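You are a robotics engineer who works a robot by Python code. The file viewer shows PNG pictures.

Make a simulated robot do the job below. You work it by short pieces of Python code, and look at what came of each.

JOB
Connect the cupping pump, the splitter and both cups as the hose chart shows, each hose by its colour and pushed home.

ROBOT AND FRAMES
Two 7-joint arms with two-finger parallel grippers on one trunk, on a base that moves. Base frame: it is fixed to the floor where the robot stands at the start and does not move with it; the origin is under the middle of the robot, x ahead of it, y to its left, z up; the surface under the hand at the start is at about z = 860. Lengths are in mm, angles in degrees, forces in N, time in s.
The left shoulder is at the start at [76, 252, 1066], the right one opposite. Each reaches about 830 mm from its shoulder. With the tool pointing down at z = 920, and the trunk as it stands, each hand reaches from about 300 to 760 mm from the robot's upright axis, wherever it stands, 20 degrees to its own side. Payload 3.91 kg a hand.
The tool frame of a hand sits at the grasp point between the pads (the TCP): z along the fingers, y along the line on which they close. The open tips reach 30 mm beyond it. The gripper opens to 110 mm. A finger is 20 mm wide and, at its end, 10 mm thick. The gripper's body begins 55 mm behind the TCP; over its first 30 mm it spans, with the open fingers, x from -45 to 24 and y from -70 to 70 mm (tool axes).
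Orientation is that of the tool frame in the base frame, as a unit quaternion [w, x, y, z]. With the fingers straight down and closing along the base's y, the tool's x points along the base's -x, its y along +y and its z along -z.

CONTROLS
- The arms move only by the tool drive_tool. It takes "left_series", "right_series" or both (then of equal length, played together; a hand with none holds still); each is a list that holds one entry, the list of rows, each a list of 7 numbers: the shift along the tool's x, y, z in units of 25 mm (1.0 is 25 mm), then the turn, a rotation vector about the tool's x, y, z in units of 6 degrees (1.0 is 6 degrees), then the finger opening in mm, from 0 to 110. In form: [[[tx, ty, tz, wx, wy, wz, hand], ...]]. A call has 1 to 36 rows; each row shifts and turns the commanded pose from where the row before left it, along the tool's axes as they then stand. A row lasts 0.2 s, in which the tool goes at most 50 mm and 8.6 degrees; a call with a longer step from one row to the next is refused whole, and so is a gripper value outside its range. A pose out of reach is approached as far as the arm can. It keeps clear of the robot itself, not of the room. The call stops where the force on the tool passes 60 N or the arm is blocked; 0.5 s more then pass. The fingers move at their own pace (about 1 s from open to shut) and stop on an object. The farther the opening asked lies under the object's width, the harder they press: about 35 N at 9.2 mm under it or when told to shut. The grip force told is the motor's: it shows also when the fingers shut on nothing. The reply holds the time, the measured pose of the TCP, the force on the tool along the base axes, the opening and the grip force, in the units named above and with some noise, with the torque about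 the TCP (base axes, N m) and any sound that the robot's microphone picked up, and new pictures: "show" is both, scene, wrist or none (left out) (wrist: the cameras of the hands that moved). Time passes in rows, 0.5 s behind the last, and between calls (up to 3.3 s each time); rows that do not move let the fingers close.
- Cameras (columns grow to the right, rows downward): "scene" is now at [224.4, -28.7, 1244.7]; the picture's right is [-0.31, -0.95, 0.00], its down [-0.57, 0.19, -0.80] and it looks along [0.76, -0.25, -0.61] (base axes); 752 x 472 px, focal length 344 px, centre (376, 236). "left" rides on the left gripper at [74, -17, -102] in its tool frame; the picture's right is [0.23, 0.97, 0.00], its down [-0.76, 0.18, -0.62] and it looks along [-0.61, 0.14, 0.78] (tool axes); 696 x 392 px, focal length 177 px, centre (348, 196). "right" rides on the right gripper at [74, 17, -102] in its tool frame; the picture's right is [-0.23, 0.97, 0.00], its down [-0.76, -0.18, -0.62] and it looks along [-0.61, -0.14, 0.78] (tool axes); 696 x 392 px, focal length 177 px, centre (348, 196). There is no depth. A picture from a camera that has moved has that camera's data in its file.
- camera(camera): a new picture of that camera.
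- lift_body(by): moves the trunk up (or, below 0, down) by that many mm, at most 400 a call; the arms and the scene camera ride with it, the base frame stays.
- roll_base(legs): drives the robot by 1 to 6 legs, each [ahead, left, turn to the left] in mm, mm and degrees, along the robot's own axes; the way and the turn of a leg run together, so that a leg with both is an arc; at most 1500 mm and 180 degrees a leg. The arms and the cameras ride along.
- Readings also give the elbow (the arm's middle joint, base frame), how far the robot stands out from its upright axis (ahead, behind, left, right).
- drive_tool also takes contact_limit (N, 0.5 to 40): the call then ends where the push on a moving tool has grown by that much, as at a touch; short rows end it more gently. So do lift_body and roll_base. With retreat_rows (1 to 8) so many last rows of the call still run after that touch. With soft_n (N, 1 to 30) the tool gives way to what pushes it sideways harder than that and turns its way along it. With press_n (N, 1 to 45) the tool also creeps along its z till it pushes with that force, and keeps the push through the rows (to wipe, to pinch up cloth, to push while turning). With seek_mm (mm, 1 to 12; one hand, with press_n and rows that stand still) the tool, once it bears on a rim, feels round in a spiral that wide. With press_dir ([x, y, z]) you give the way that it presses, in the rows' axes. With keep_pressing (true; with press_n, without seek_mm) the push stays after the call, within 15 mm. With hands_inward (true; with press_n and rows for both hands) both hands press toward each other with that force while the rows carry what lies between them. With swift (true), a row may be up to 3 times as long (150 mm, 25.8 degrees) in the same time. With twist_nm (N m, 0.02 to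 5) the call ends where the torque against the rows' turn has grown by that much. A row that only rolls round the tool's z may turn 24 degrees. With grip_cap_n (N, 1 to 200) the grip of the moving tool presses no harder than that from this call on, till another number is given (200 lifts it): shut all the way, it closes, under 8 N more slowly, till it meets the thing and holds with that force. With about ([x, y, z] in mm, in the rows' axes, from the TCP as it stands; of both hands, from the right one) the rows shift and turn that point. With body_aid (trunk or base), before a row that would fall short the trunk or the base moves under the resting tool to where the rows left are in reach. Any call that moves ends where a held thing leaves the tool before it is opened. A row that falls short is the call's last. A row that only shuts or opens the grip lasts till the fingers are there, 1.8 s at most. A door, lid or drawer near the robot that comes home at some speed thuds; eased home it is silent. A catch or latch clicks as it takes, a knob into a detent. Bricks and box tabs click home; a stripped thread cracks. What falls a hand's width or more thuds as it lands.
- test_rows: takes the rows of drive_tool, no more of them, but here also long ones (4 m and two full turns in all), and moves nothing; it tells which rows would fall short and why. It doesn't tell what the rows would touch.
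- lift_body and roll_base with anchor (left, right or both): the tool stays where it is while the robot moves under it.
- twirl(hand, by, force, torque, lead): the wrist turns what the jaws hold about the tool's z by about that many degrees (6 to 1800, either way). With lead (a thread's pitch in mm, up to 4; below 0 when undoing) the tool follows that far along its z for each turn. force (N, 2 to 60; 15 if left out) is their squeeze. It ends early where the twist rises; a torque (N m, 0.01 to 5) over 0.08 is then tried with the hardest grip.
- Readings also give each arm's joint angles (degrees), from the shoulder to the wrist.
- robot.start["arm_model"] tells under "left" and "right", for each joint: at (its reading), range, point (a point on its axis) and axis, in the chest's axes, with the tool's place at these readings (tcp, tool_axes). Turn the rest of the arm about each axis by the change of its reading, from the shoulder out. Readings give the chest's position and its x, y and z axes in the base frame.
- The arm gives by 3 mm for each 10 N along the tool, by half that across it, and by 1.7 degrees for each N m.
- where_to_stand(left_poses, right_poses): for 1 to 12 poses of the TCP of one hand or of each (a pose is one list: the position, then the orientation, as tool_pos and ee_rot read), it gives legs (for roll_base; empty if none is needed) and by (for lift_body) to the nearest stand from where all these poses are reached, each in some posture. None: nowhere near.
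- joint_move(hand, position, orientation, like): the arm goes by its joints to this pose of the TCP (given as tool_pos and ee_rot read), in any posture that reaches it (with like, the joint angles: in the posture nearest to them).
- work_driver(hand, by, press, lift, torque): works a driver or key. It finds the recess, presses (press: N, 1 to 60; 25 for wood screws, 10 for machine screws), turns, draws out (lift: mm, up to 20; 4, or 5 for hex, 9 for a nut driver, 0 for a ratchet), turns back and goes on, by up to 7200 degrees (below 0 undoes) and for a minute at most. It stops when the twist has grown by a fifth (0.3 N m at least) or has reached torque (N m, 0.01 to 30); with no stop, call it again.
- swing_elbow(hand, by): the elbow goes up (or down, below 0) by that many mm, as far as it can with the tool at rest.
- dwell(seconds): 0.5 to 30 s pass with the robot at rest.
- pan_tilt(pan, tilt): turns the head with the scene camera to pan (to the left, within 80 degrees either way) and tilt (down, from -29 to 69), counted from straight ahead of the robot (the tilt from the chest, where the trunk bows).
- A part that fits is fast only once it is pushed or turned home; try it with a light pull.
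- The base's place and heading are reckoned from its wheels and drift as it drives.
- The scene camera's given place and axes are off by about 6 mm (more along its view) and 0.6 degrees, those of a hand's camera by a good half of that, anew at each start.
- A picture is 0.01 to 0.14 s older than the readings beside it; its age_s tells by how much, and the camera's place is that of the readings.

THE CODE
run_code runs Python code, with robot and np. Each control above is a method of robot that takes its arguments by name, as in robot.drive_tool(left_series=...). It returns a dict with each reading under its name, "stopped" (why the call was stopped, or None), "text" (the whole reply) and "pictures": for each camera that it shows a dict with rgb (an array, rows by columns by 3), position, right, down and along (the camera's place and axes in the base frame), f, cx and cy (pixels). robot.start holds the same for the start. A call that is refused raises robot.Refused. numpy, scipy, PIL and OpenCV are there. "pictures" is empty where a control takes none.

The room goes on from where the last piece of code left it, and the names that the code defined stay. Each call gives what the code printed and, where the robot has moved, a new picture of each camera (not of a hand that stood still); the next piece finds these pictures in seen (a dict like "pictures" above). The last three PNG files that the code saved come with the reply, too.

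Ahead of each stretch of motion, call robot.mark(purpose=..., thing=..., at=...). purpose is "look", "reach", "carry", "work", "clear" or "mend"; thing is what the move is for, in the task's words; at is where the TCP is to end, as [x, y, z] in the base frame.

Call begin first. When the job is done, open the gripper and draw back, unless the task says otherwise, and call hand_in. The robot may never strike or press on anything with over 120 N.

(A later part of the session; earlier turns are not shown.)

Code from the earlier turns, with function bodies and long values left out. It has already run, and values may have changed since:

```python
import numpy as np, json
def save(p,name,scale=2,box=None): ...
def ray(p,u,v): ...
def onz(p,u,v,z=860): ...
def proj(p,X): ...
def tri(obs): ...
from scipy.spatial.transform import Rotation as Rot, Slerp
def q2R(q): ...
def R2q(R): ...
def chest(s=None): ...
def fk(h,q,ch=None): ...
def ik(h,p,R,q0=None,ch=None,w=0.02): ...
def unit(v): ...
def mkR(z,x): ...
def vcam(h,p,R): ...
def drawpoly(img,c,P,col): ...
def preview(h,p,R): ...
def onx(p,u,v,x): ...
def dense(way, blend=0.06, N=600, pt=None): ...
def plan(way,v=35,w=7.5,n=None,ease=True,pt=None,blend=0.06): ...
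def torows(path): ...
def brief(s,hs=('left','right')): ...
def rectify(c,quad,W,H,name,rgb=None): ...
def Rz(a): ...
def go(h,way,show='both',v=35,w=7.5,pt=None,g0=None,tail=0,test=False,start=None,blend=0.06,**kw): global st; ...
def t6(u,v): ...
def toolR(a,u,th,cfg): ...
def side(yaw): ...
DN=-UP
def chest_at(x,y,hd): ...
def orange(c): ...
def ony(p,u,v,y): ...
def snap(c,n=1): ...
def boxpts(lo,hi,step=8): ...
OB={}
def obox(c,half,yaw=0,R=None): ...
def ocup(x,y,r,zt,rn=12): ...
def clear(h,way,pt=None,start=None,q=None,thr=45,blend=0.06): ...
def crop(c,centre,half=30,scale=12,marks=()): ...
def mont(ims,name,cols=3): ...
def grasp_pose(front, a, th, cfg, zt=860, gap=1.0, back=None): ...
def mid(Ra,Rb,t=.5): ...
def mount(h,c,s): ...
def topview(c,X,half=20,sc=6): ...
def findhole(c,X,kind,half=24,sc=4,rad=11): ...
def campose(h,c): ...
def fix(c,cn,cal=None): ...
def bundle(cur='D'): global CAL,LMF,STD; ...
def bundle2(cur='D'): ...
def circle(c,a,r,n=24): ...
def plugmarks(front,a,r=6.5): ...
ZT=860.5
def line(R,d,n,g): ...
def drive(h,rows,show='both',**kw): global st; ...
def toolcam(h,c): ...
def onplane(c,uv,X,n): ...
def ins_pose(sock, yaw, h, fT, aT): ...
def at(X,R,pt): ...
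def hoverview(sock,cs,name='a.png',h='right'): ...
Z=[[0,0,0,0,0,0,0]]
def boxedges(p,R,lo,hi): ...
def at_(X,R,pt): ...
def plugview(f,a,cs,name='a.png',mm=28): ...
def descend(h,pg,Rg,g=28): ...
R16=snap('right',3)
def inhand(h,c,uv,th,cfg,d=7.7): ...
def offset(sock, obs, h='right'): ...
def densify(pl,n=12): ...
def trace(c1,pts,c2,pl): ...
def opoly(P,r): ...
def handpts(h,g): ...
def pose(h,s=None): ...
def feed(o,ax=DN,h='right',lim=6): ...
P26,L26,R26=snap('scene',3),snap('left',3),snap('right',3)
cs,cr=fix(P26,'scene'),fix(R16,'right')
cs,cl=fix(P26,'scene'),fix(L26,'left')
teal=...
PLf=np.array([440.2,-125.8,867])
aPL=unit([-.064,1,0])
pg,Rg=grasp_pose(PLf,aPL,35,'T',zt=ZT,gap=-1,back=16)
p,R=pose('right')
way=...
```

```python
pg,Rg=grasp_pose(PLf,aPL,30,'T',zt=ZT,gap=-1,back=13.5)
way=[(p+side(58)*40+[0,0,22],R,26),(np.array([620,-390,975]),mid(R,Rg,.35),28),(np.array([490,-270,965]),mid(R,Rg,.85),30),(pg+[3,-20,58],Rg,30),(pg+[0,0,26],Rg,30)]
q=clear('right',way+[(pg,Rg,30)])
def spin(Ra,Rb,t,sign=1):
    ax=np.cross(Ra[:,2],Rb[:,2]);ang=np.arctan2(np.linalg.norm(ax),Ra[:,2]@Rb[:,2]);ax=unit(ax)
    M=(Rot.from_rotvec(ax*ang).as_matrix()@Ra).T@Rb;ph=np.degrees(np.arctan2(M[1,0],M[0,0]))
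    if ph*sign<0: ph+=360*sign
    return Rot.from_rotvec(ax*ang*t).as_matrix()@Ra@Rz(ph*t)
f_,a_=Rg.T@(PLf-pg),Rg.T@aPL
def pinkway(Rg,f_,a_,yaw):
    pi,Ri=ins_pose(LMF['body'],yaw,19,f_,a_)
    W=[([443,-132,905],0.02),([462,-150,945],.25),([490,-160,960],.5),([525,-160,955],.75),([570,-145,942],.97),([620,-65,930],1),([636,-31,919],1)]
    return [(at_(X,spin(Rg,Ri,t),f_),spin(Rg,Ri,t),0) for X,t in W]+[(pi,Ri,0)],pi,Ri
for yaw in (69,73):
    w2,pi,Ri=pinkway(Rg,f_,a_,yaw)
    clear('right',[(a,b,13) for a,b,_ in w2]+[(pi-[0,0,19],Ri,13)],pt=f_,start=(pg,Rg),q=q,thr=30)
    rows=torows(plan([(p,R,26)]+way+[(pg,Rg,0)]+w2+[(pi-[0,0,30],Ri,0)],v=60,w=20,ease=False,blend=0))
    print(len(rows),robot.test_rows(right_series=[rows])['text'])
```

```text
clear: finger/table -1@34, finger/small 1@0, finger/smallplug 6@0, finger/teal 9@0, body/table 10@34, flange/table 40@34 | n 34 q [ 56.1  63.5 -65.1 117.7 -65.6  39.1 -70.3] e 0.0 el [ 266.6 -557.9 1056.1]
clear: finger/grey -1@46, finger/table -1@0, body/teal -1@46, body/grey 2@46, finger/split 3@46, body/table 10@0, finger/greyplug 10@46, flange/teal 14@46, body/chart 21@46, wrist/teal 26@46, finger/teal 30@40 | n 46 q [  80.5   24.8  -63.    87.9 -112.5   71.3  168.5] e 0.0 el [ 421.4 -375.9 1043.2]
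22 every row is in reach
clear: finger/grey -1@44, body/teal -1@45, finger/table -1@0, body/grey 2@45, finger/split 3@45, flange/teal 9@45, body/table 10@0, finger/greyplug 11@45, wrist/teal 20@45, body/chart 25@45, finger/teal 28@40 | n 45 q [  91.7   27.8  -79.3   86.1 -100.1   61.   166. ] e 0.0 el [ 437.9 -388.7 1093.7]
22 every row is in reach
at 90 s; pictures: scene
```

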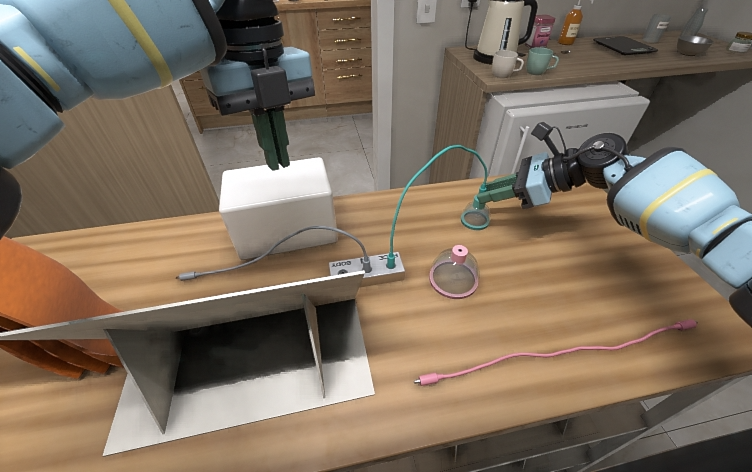

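```python
robot.mark(purpose="reach",thing="pink hose plug",at=list(pg))
go('right',way,v=32)
R27,P27=snap('right',2),snap('scene',2)
plugview(PLf,aPL,[(R27,'right'),(P27,'scene')])
```

```text
stopped: None t 93.6
right [ 444.8 -160.1  909.2] z [-0.054, 0.866, -0.497] x [-0.031, 0.496, 0.868] F [0.2, -0.1, -0.5] M [0.03, -0.03, 0.0] w 29.2 g 0.0 q [56.8, 64.5, -62.3, 120.3, -66.3, 40.6, -66.0] el [266.2, -563.7, 1061.7]
  >> right joints allow a turn about the tool's z of: [300.0, -110.0]
  >> stops so far: 1
  err [2.4 0.2 0. ] [ 0.2 -0.  -0.1] rows 17
at 94 s; pictures: scene, right, a.png
```

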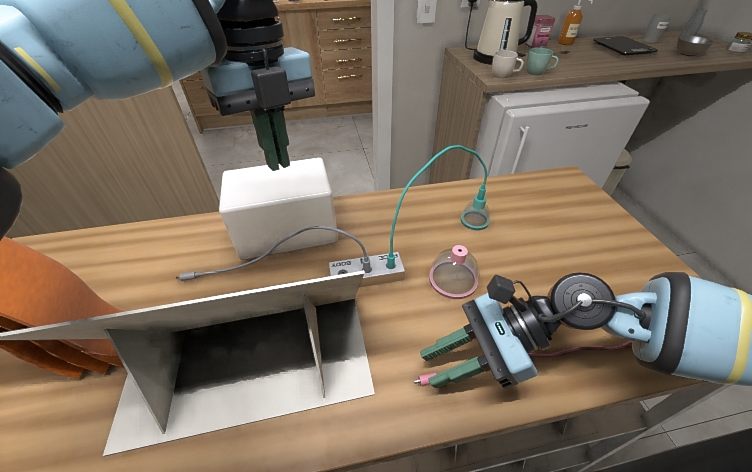

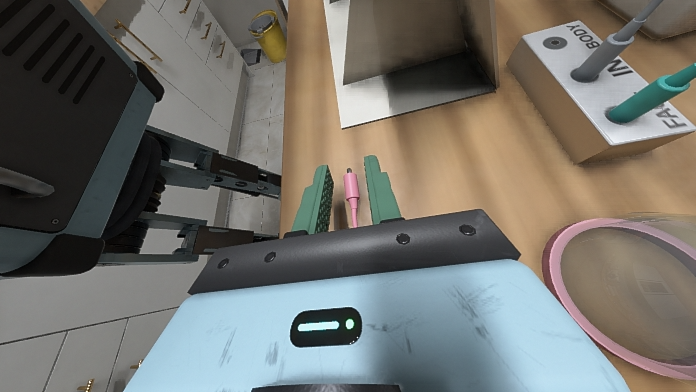

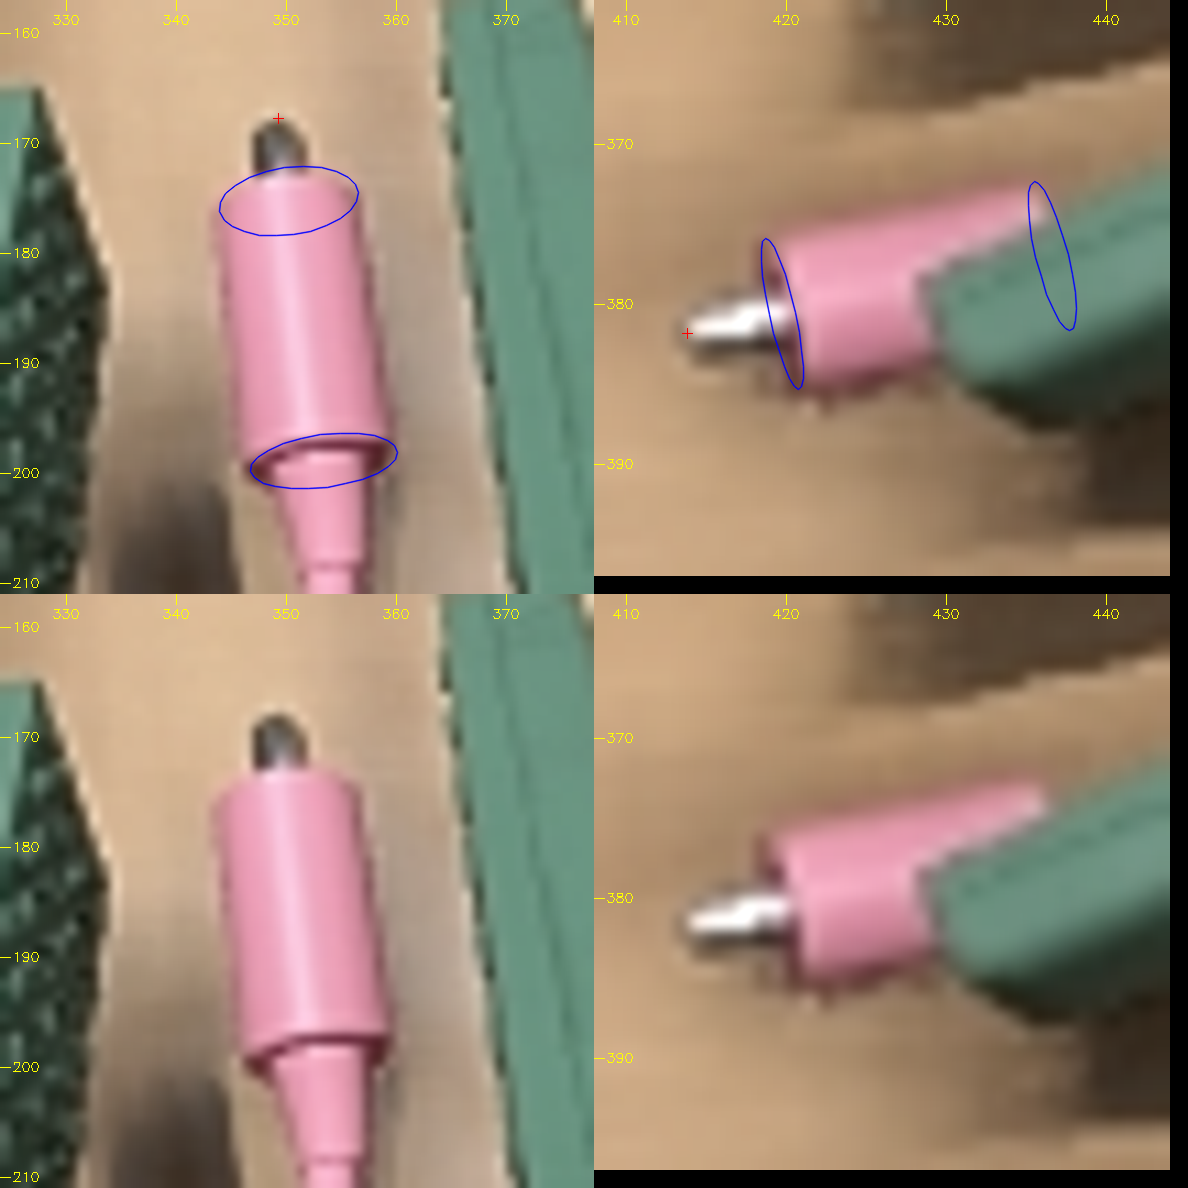

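```python
PLf=np.array([440,-126.2,867])
pg,Rg=grasp_pose(PLf,aPL,30,'T',zt=ZT,gap=-0.7,back=13.5)
p,R=descend('right',pg,Rg,30)
if abs(p[2]-pg[2])<3:
    p,R=drive('right',Z)
R28=snap('right',3)
plugview(PLf,aPL,[(R28,'right'),(snap('scene',2),'scene')])
```

```text
stopped: stopped in row 11 (right hand): the force on the tool changed by as much as was asked; the commanded pose now lies on the row's line, as far along as the tool got t 96.4
right [ 441.  -160.6  883.7] z [-0.059, 0.863, -0.501] x [-0.033, 0.5, 0.865] F [-0.8, 0.0, 0.4] M [-0.01, -0.03, -0.01] w 29.2 g 0.5 q [56.1, 63.7, -64.9, 118.1, -65.9, 39.3, -69.8] el [265.1, -560.6, 1054.4]
  >> right joints allow a turn about the tool's z of: [310.0, -110.0]
  >> stops so far: 1
  >> stopped in row 11 (right hand): the force on the tool changed by as much as was asked; the commanded pose now lies on the row's line, as far along as the tool got
  true [ 441.  -160.6  883.7]
  off [-1.2  0.   0.3]
stopped: None t 96.9
right [ 440.8 -160.4  883.9] z [-0.059, 0.863, -0.502] x [-0.033, 0.5, 0.865] F [0.5, -0.2, 0.1] M [0.01, 0.01, 0.01] w 12.3 g 34.3 q [56.1, 63.7, -64.9, 118.2, -65.9, 39.3, -69.8] el [265.1, -560.6, 1054.4]
  >> right joints allow a turn about the tool's z of: [310.0, -110.0]
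  >> stops so far: 1
  true [ 440.8 -160.4  883.9]
at 97 s; pictures: scene, right, a.png
```

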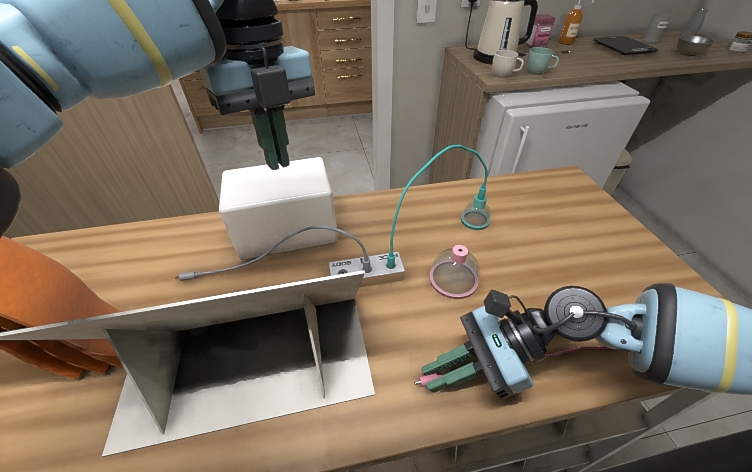

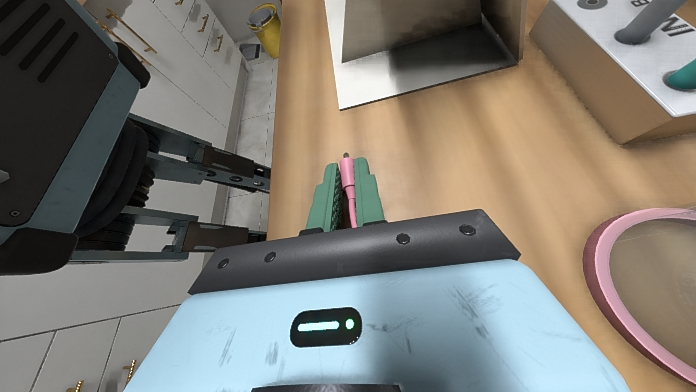

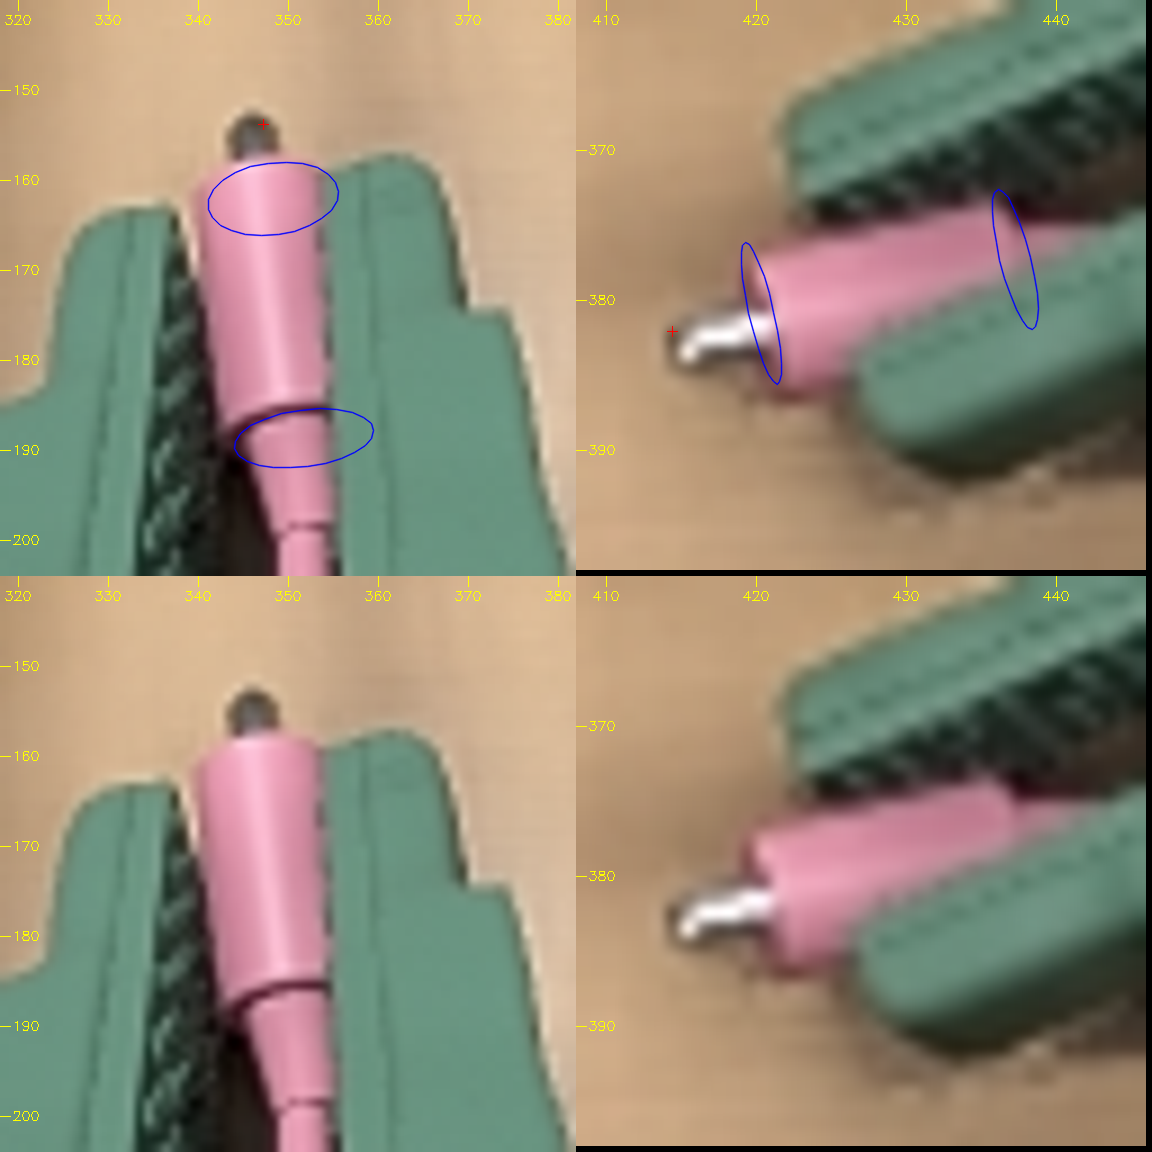

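```python
fT,aT=inhand('right',R28,(347,161.4),30,'T',d=7.3);print(fT,R.T@(PLf-p))
w2,pi,Ri=pinkway(R,fT,aT,69)
robot.mark(purpose="carry",thing="pink hose plug to the splitter's BODY",at=list(pi))
go('right',w2[:5],pt=fT,v=25,w=8.3)
P29,L29=snap('scene',2),snap('left',2)
save(P29,'a.png',4,(300,120,752,450));save(L29,'b.png',5,(300,50,630,270))
```

```text
[ 3.6  0.4 39. ] [ 2.5  1.5 38.1]
stopped: None t 102.7
right [ 565.1 -160.9  976.6] z [0.176, 0.479, -0.86] x [-0.213, -0.834, -0.508] F [-0.6, 0.2, -0.9] M [0.0, -0.03, 0.01] w 12.3 g 34.4 q [90.9, 52.8, -73.8, 114.2, -97.4, 64.3, 167.9] el [367.1, -513.5, 1117.5]
  >> right joints allow a turn about the tool's z of: [0.0, -340.0]
  >> stops so far: 1
  err [ 0.7 -0.  -0.7] [-0.1 -0.1 -0.3] rows 27
at 103 s; pictures: scene, right, a.png, b.png
```

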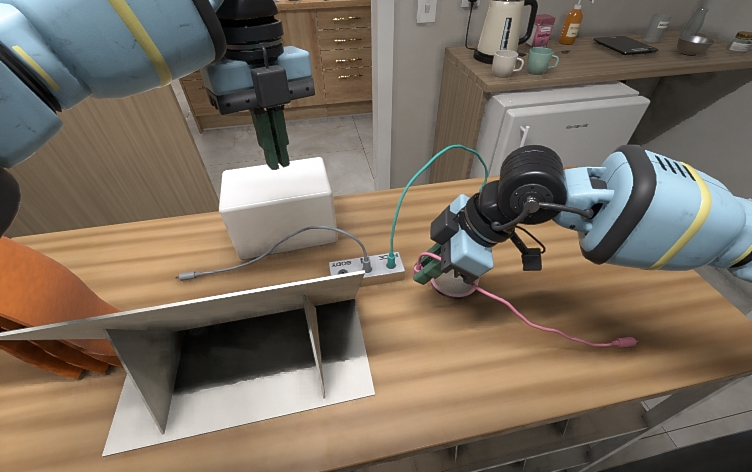

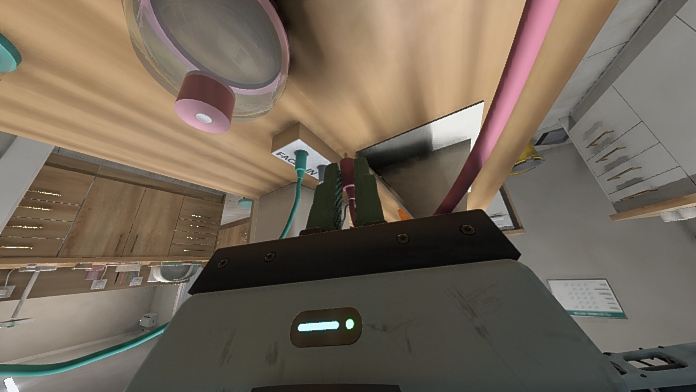

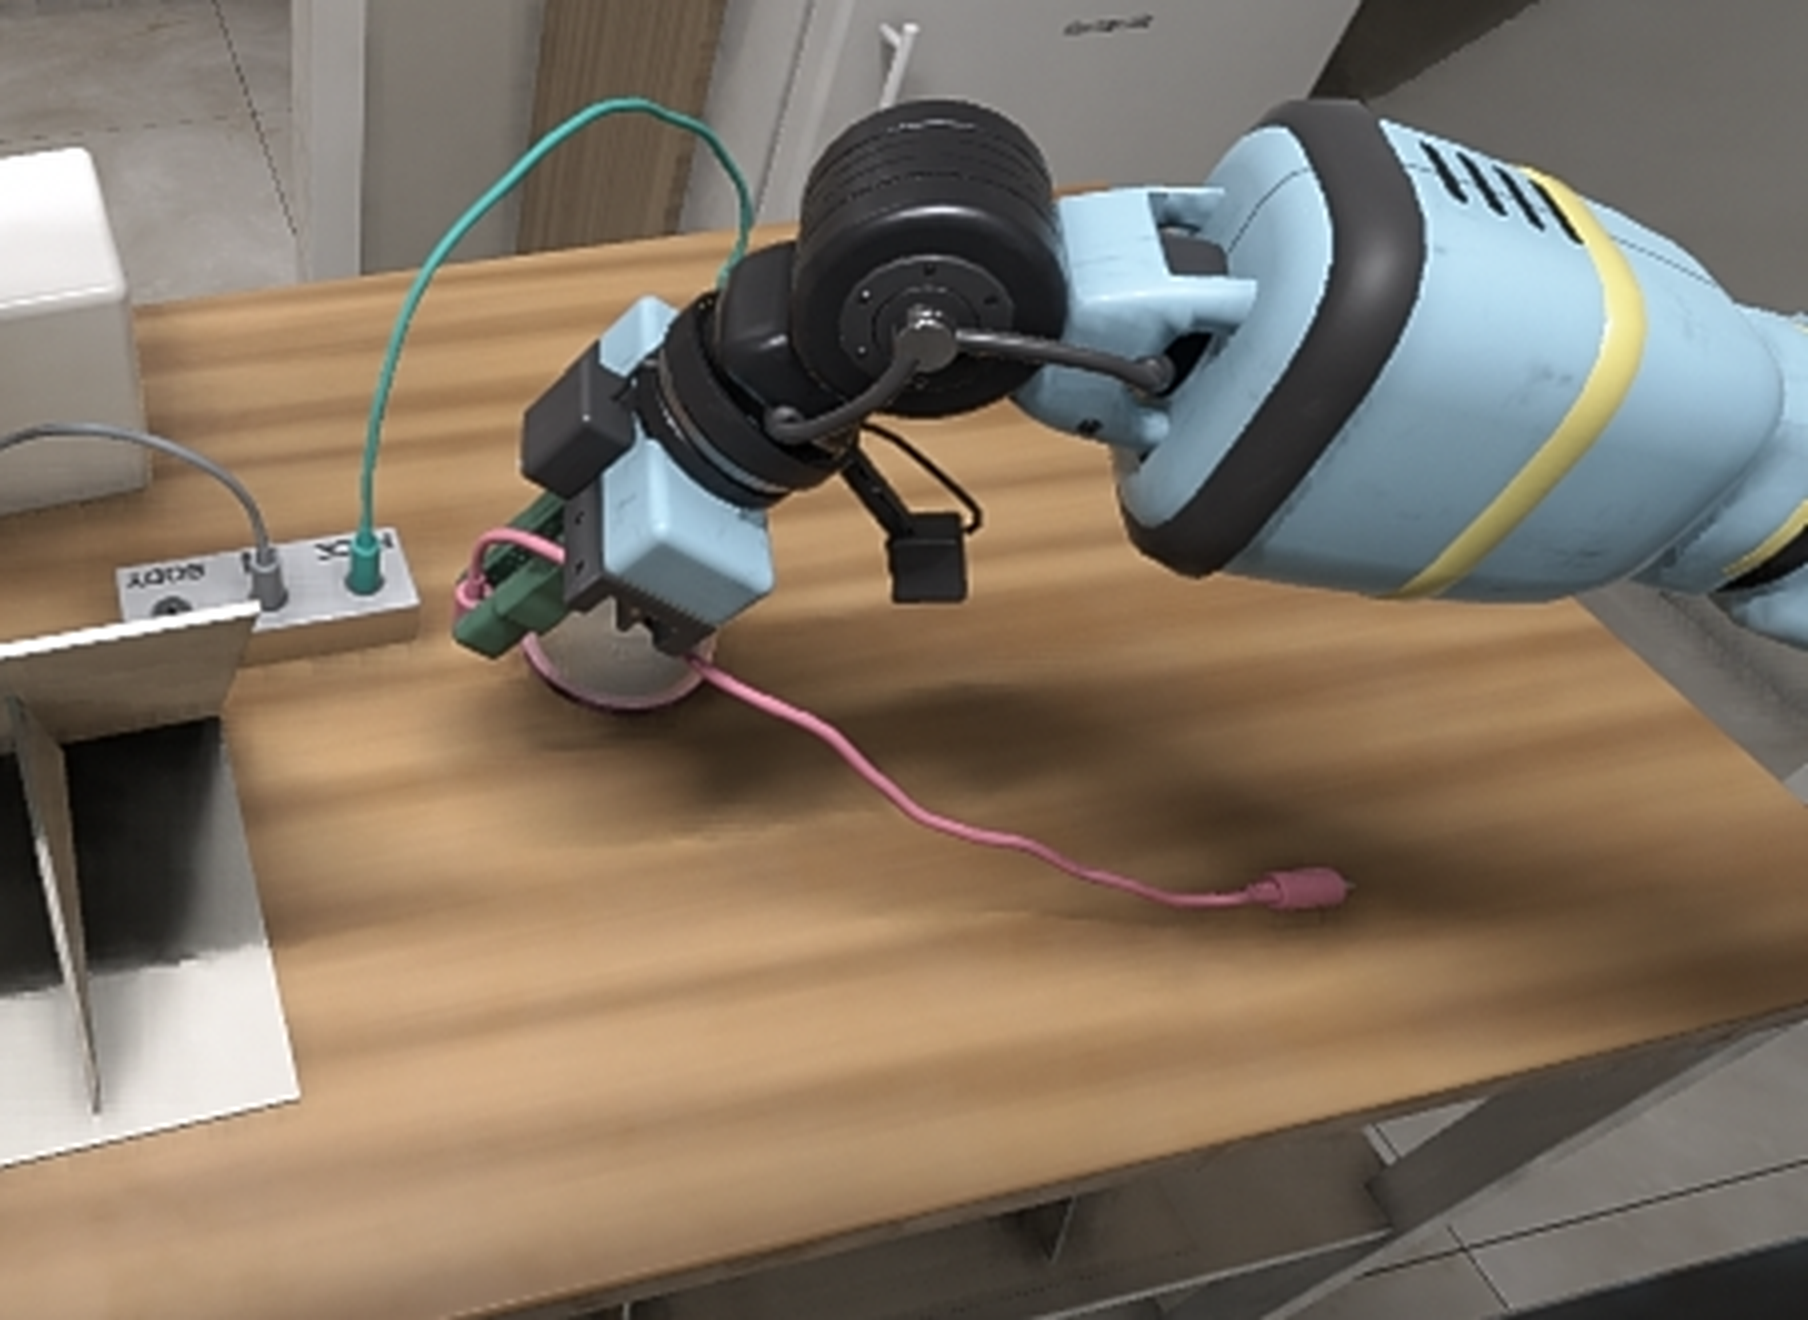

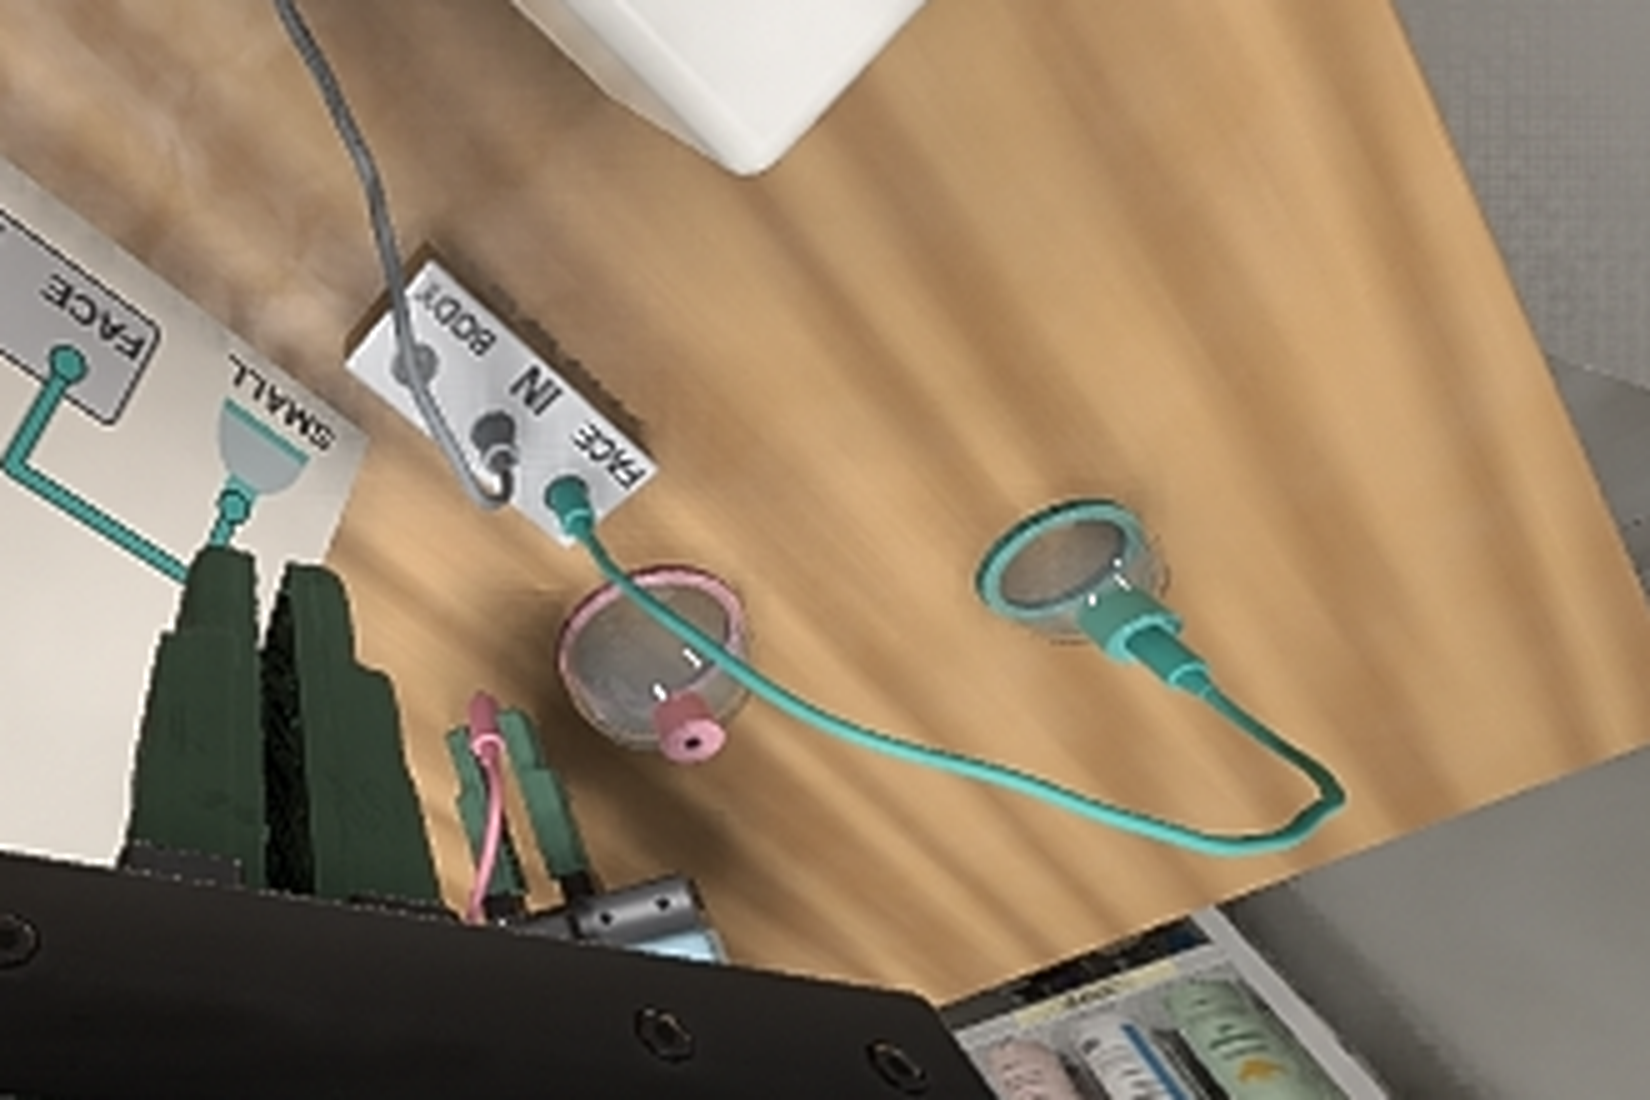

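```python
pi,Ri=ins_pose(LMF['body'],70,18,fT,aT)
w3=[(at_(X,Ri,fT),Ri,0) for X in ([621,-65,930],[636,-31,918])]+[(pi,Ri,0)]
clear('right',[(a,b,13) for a,b,_ in w3]+[(pi-[0,0,18],Ri,13)],pt=fT,thr=30)
go('right',w3+[(pi-[0,0,30],Ri,0)],pt=fT,v=16,w=5,test=True)
go('right',w3,pt=fT,v=16,w=5)
R30,P30,L30=snap('right',3),snap('scene',3),snap('left',3)
hoverview(LMF['body'],[(R30,'right'),(P30,'scene'),(L30,'left')]);save(L30,'b.png',5,(300,50,630,270))
```

```text
clear: finger/grey -1@12, body/teal 0@12, body/grey 3@12, finger/split 4@12, finger/greyplug 11@12, flange/teal 13@12, body/chart 22@12, wrist/teal 25@12, finger/teal 28@6 | n 12 q [  84.6   26.3  -68.6   87.7 -108.4   67.8  168.7] e 0.0 el [ 428.4 -382.8 1060.5]
14 rows; test: every row is in reach
stopped: None t 105.5
right [638.8 -44.7 941.9] z [0.171, 0.474, -0.864] x [-0.292, -0.813, -0.504] F [-0.1, 0.1, 1.4] M [-0.01, 0.01, 0.0] w 12.3 g 34.7 q [88.6, 27.6, -71.7, 89.1, -105.1, 67.0, 170.3] el [433.9, -389.1, 1079.4]
  >> right joints allow a turn about the tool's z of: [0.0, -340.0]
  >> stops so far: 1
  err [-1.4 -1.1  0.9] [ 0.2 -0.1  0.2] rows 12
tip [644.1 -29.  897.4] a [0.002, 0.004, -1.0] tip-sock [-1.4 -0.9 10. ]
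at 106 s; pictures: scene, right, a.png, b.png
```

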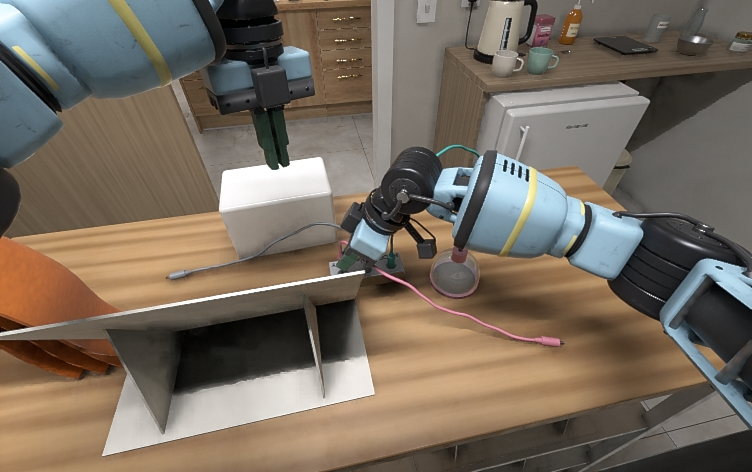

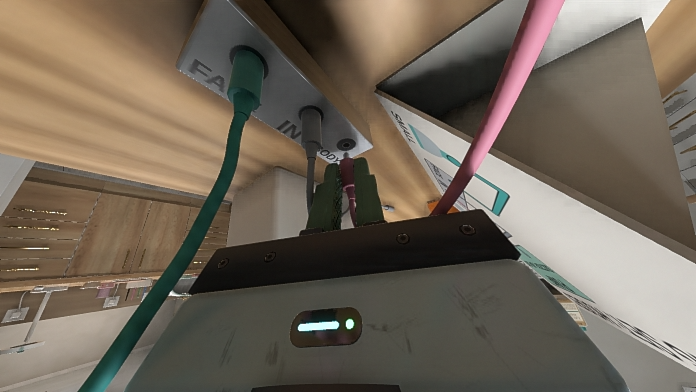

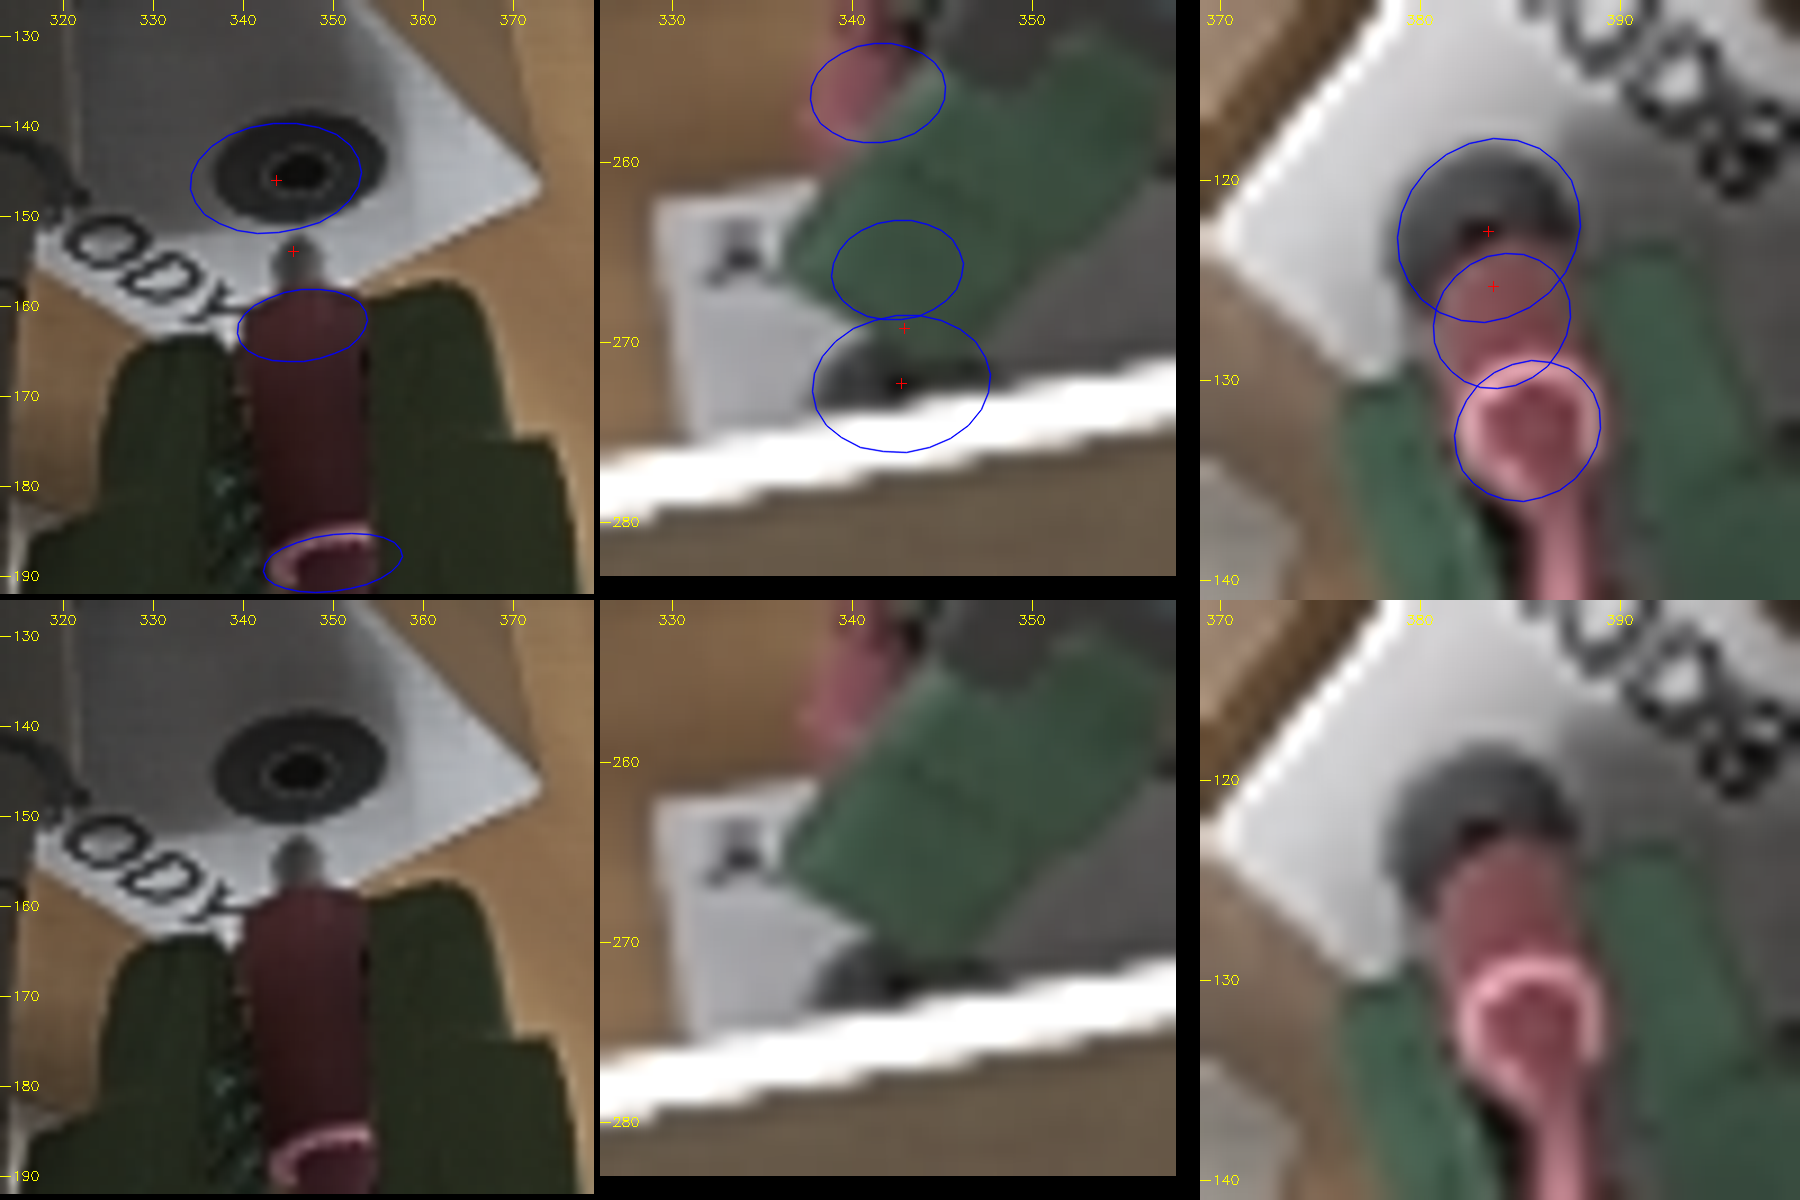

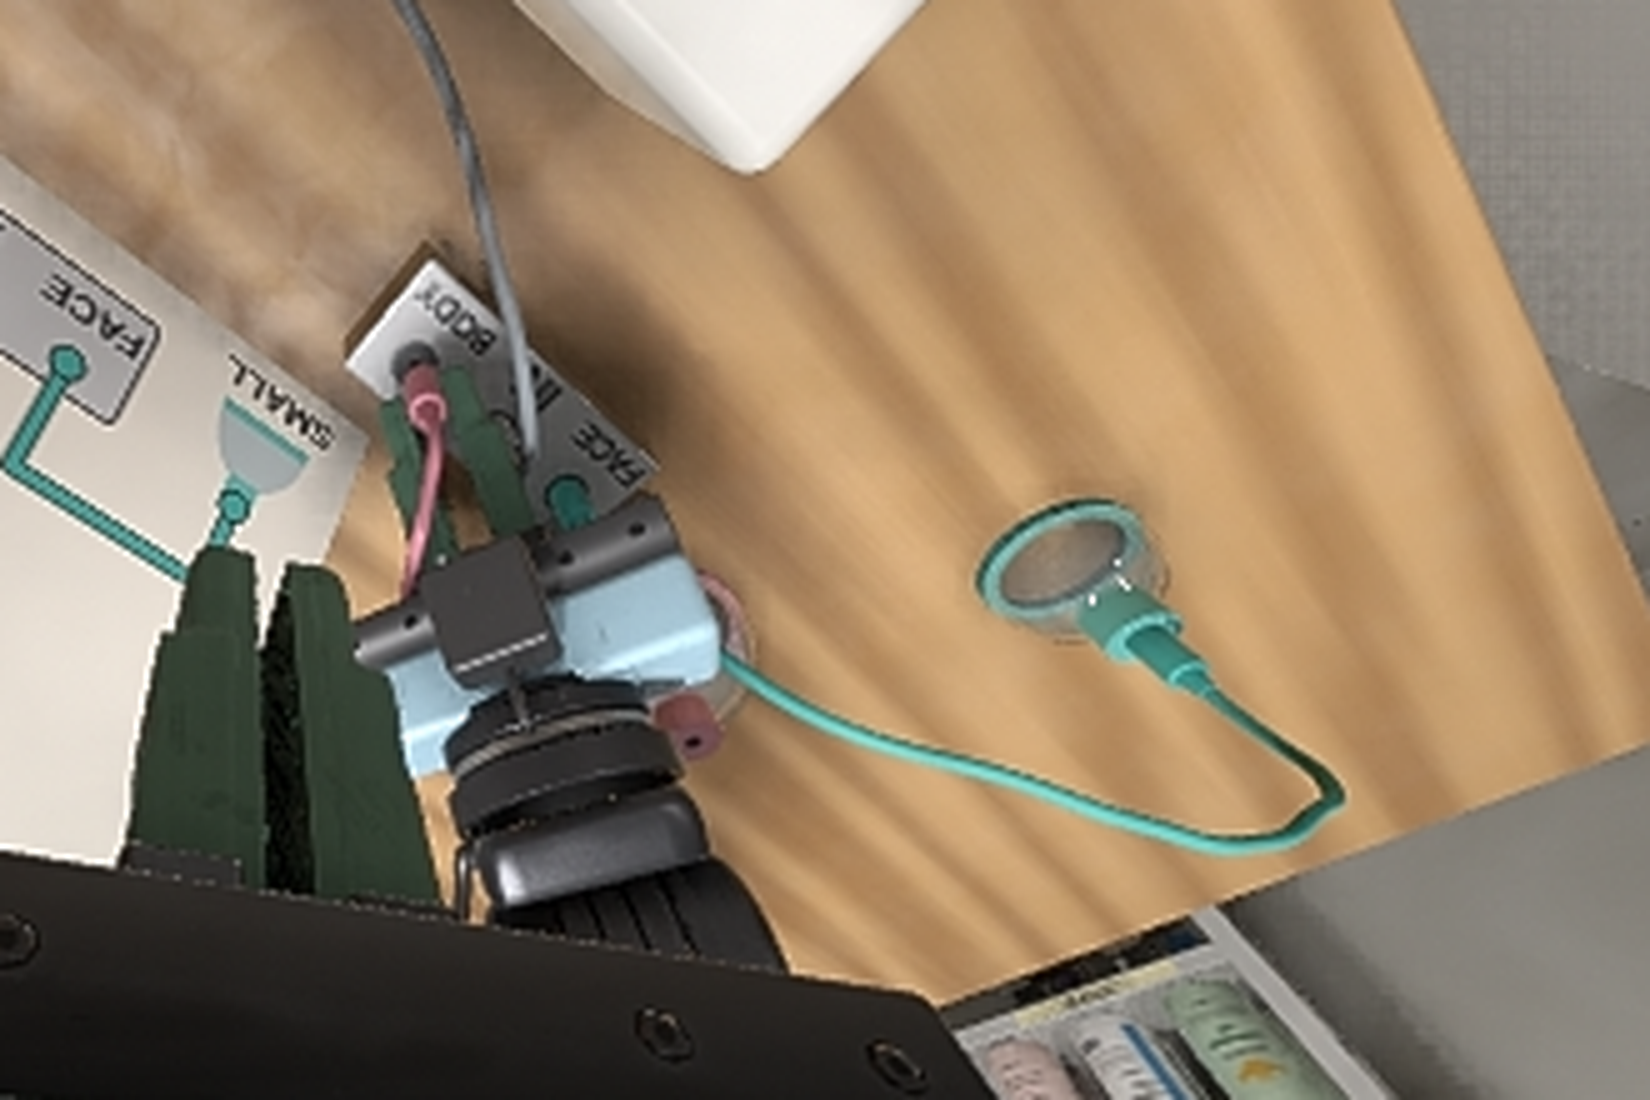

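```python
o=offset(LMF['body'],[(R30,'right',(346.2,145),6.7,(346,155.3)),(L30,'left',(383,122.8),-26,(385.4,132.1))])
p,R=pose('right')
robot.mark(purpose="work",thing="pink hose plug into the splitter's BODY",at=list(p-o+9*DN))
dep=feed(o)
if dep>3:
    p,R=drive('right',Z*6,press_n=19,press_dir=[float(x) for x in R.T@DN])
L31=snap('left',3)
hoverview(LMF['body'],[(snap('right',2),'right'),(L31,'left')]);save(L31,'b.png',5,(300,50,630,270))
```

```text
delta [ 2.  -0.3 -0.4] tip-sock [ 0.6 -1.3  9.6]
stopped: stopped in row 11 (right hand): the force on the tool changed by as much as was asked; the commanded pose now lies on the row's line, as far along as the tool got t 108.2
right [638.6 -42.6 928.3] z [0.171, 0.472, -0.865] x [-0.292, -0.814, -0.502] F [0.6, 0.6, 0.0] M [-0.05, -0.1, -0.07] w 12.4 g 35.0 q [87.4, 27.2, -72.1, 88.4, -106.2, 65.9, 170.0] el [433.7, -386.4, 1075.3]
  >> right joints allow a turn about the tool's z of: [0.0, -340.0]
  >> stops so far: 1
  >> stopped in row 11 (right hand): the force on the tool changed by as much as was asked; the commanded pose now lies on the row's line, as far along as the tool got
  true [638.6 -42.6 928.3]
  depth 4.0
stopped: None t 109.6
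right [638.5 -43.3 922.7] z [0.177, 0.481, -0.859] x [-0.286, -0.81, -0.512] F [-4.8, -3.0, 19.3] M [0.09, -0.05, 0.01] w 12.4 g 35.0 q [86.5, 27.3, -72.0, 88.0, -106.4, 64.7, 169.0] el [429.1, -386.0, 1069.3]
  >> right joints allow a turn about the tool's z of: [0.0, -340.0]
  >> heard: snap
  >> stops so far: 1
  true [638.5 -43.3 922.7]
tip [644.1 -27.3 878.4] a [0.01, 0.011, -1.0] tip-sock [-1.3  0.8 -9. ]
at 110 s; pictures: scene, right, a.png, b.png
```

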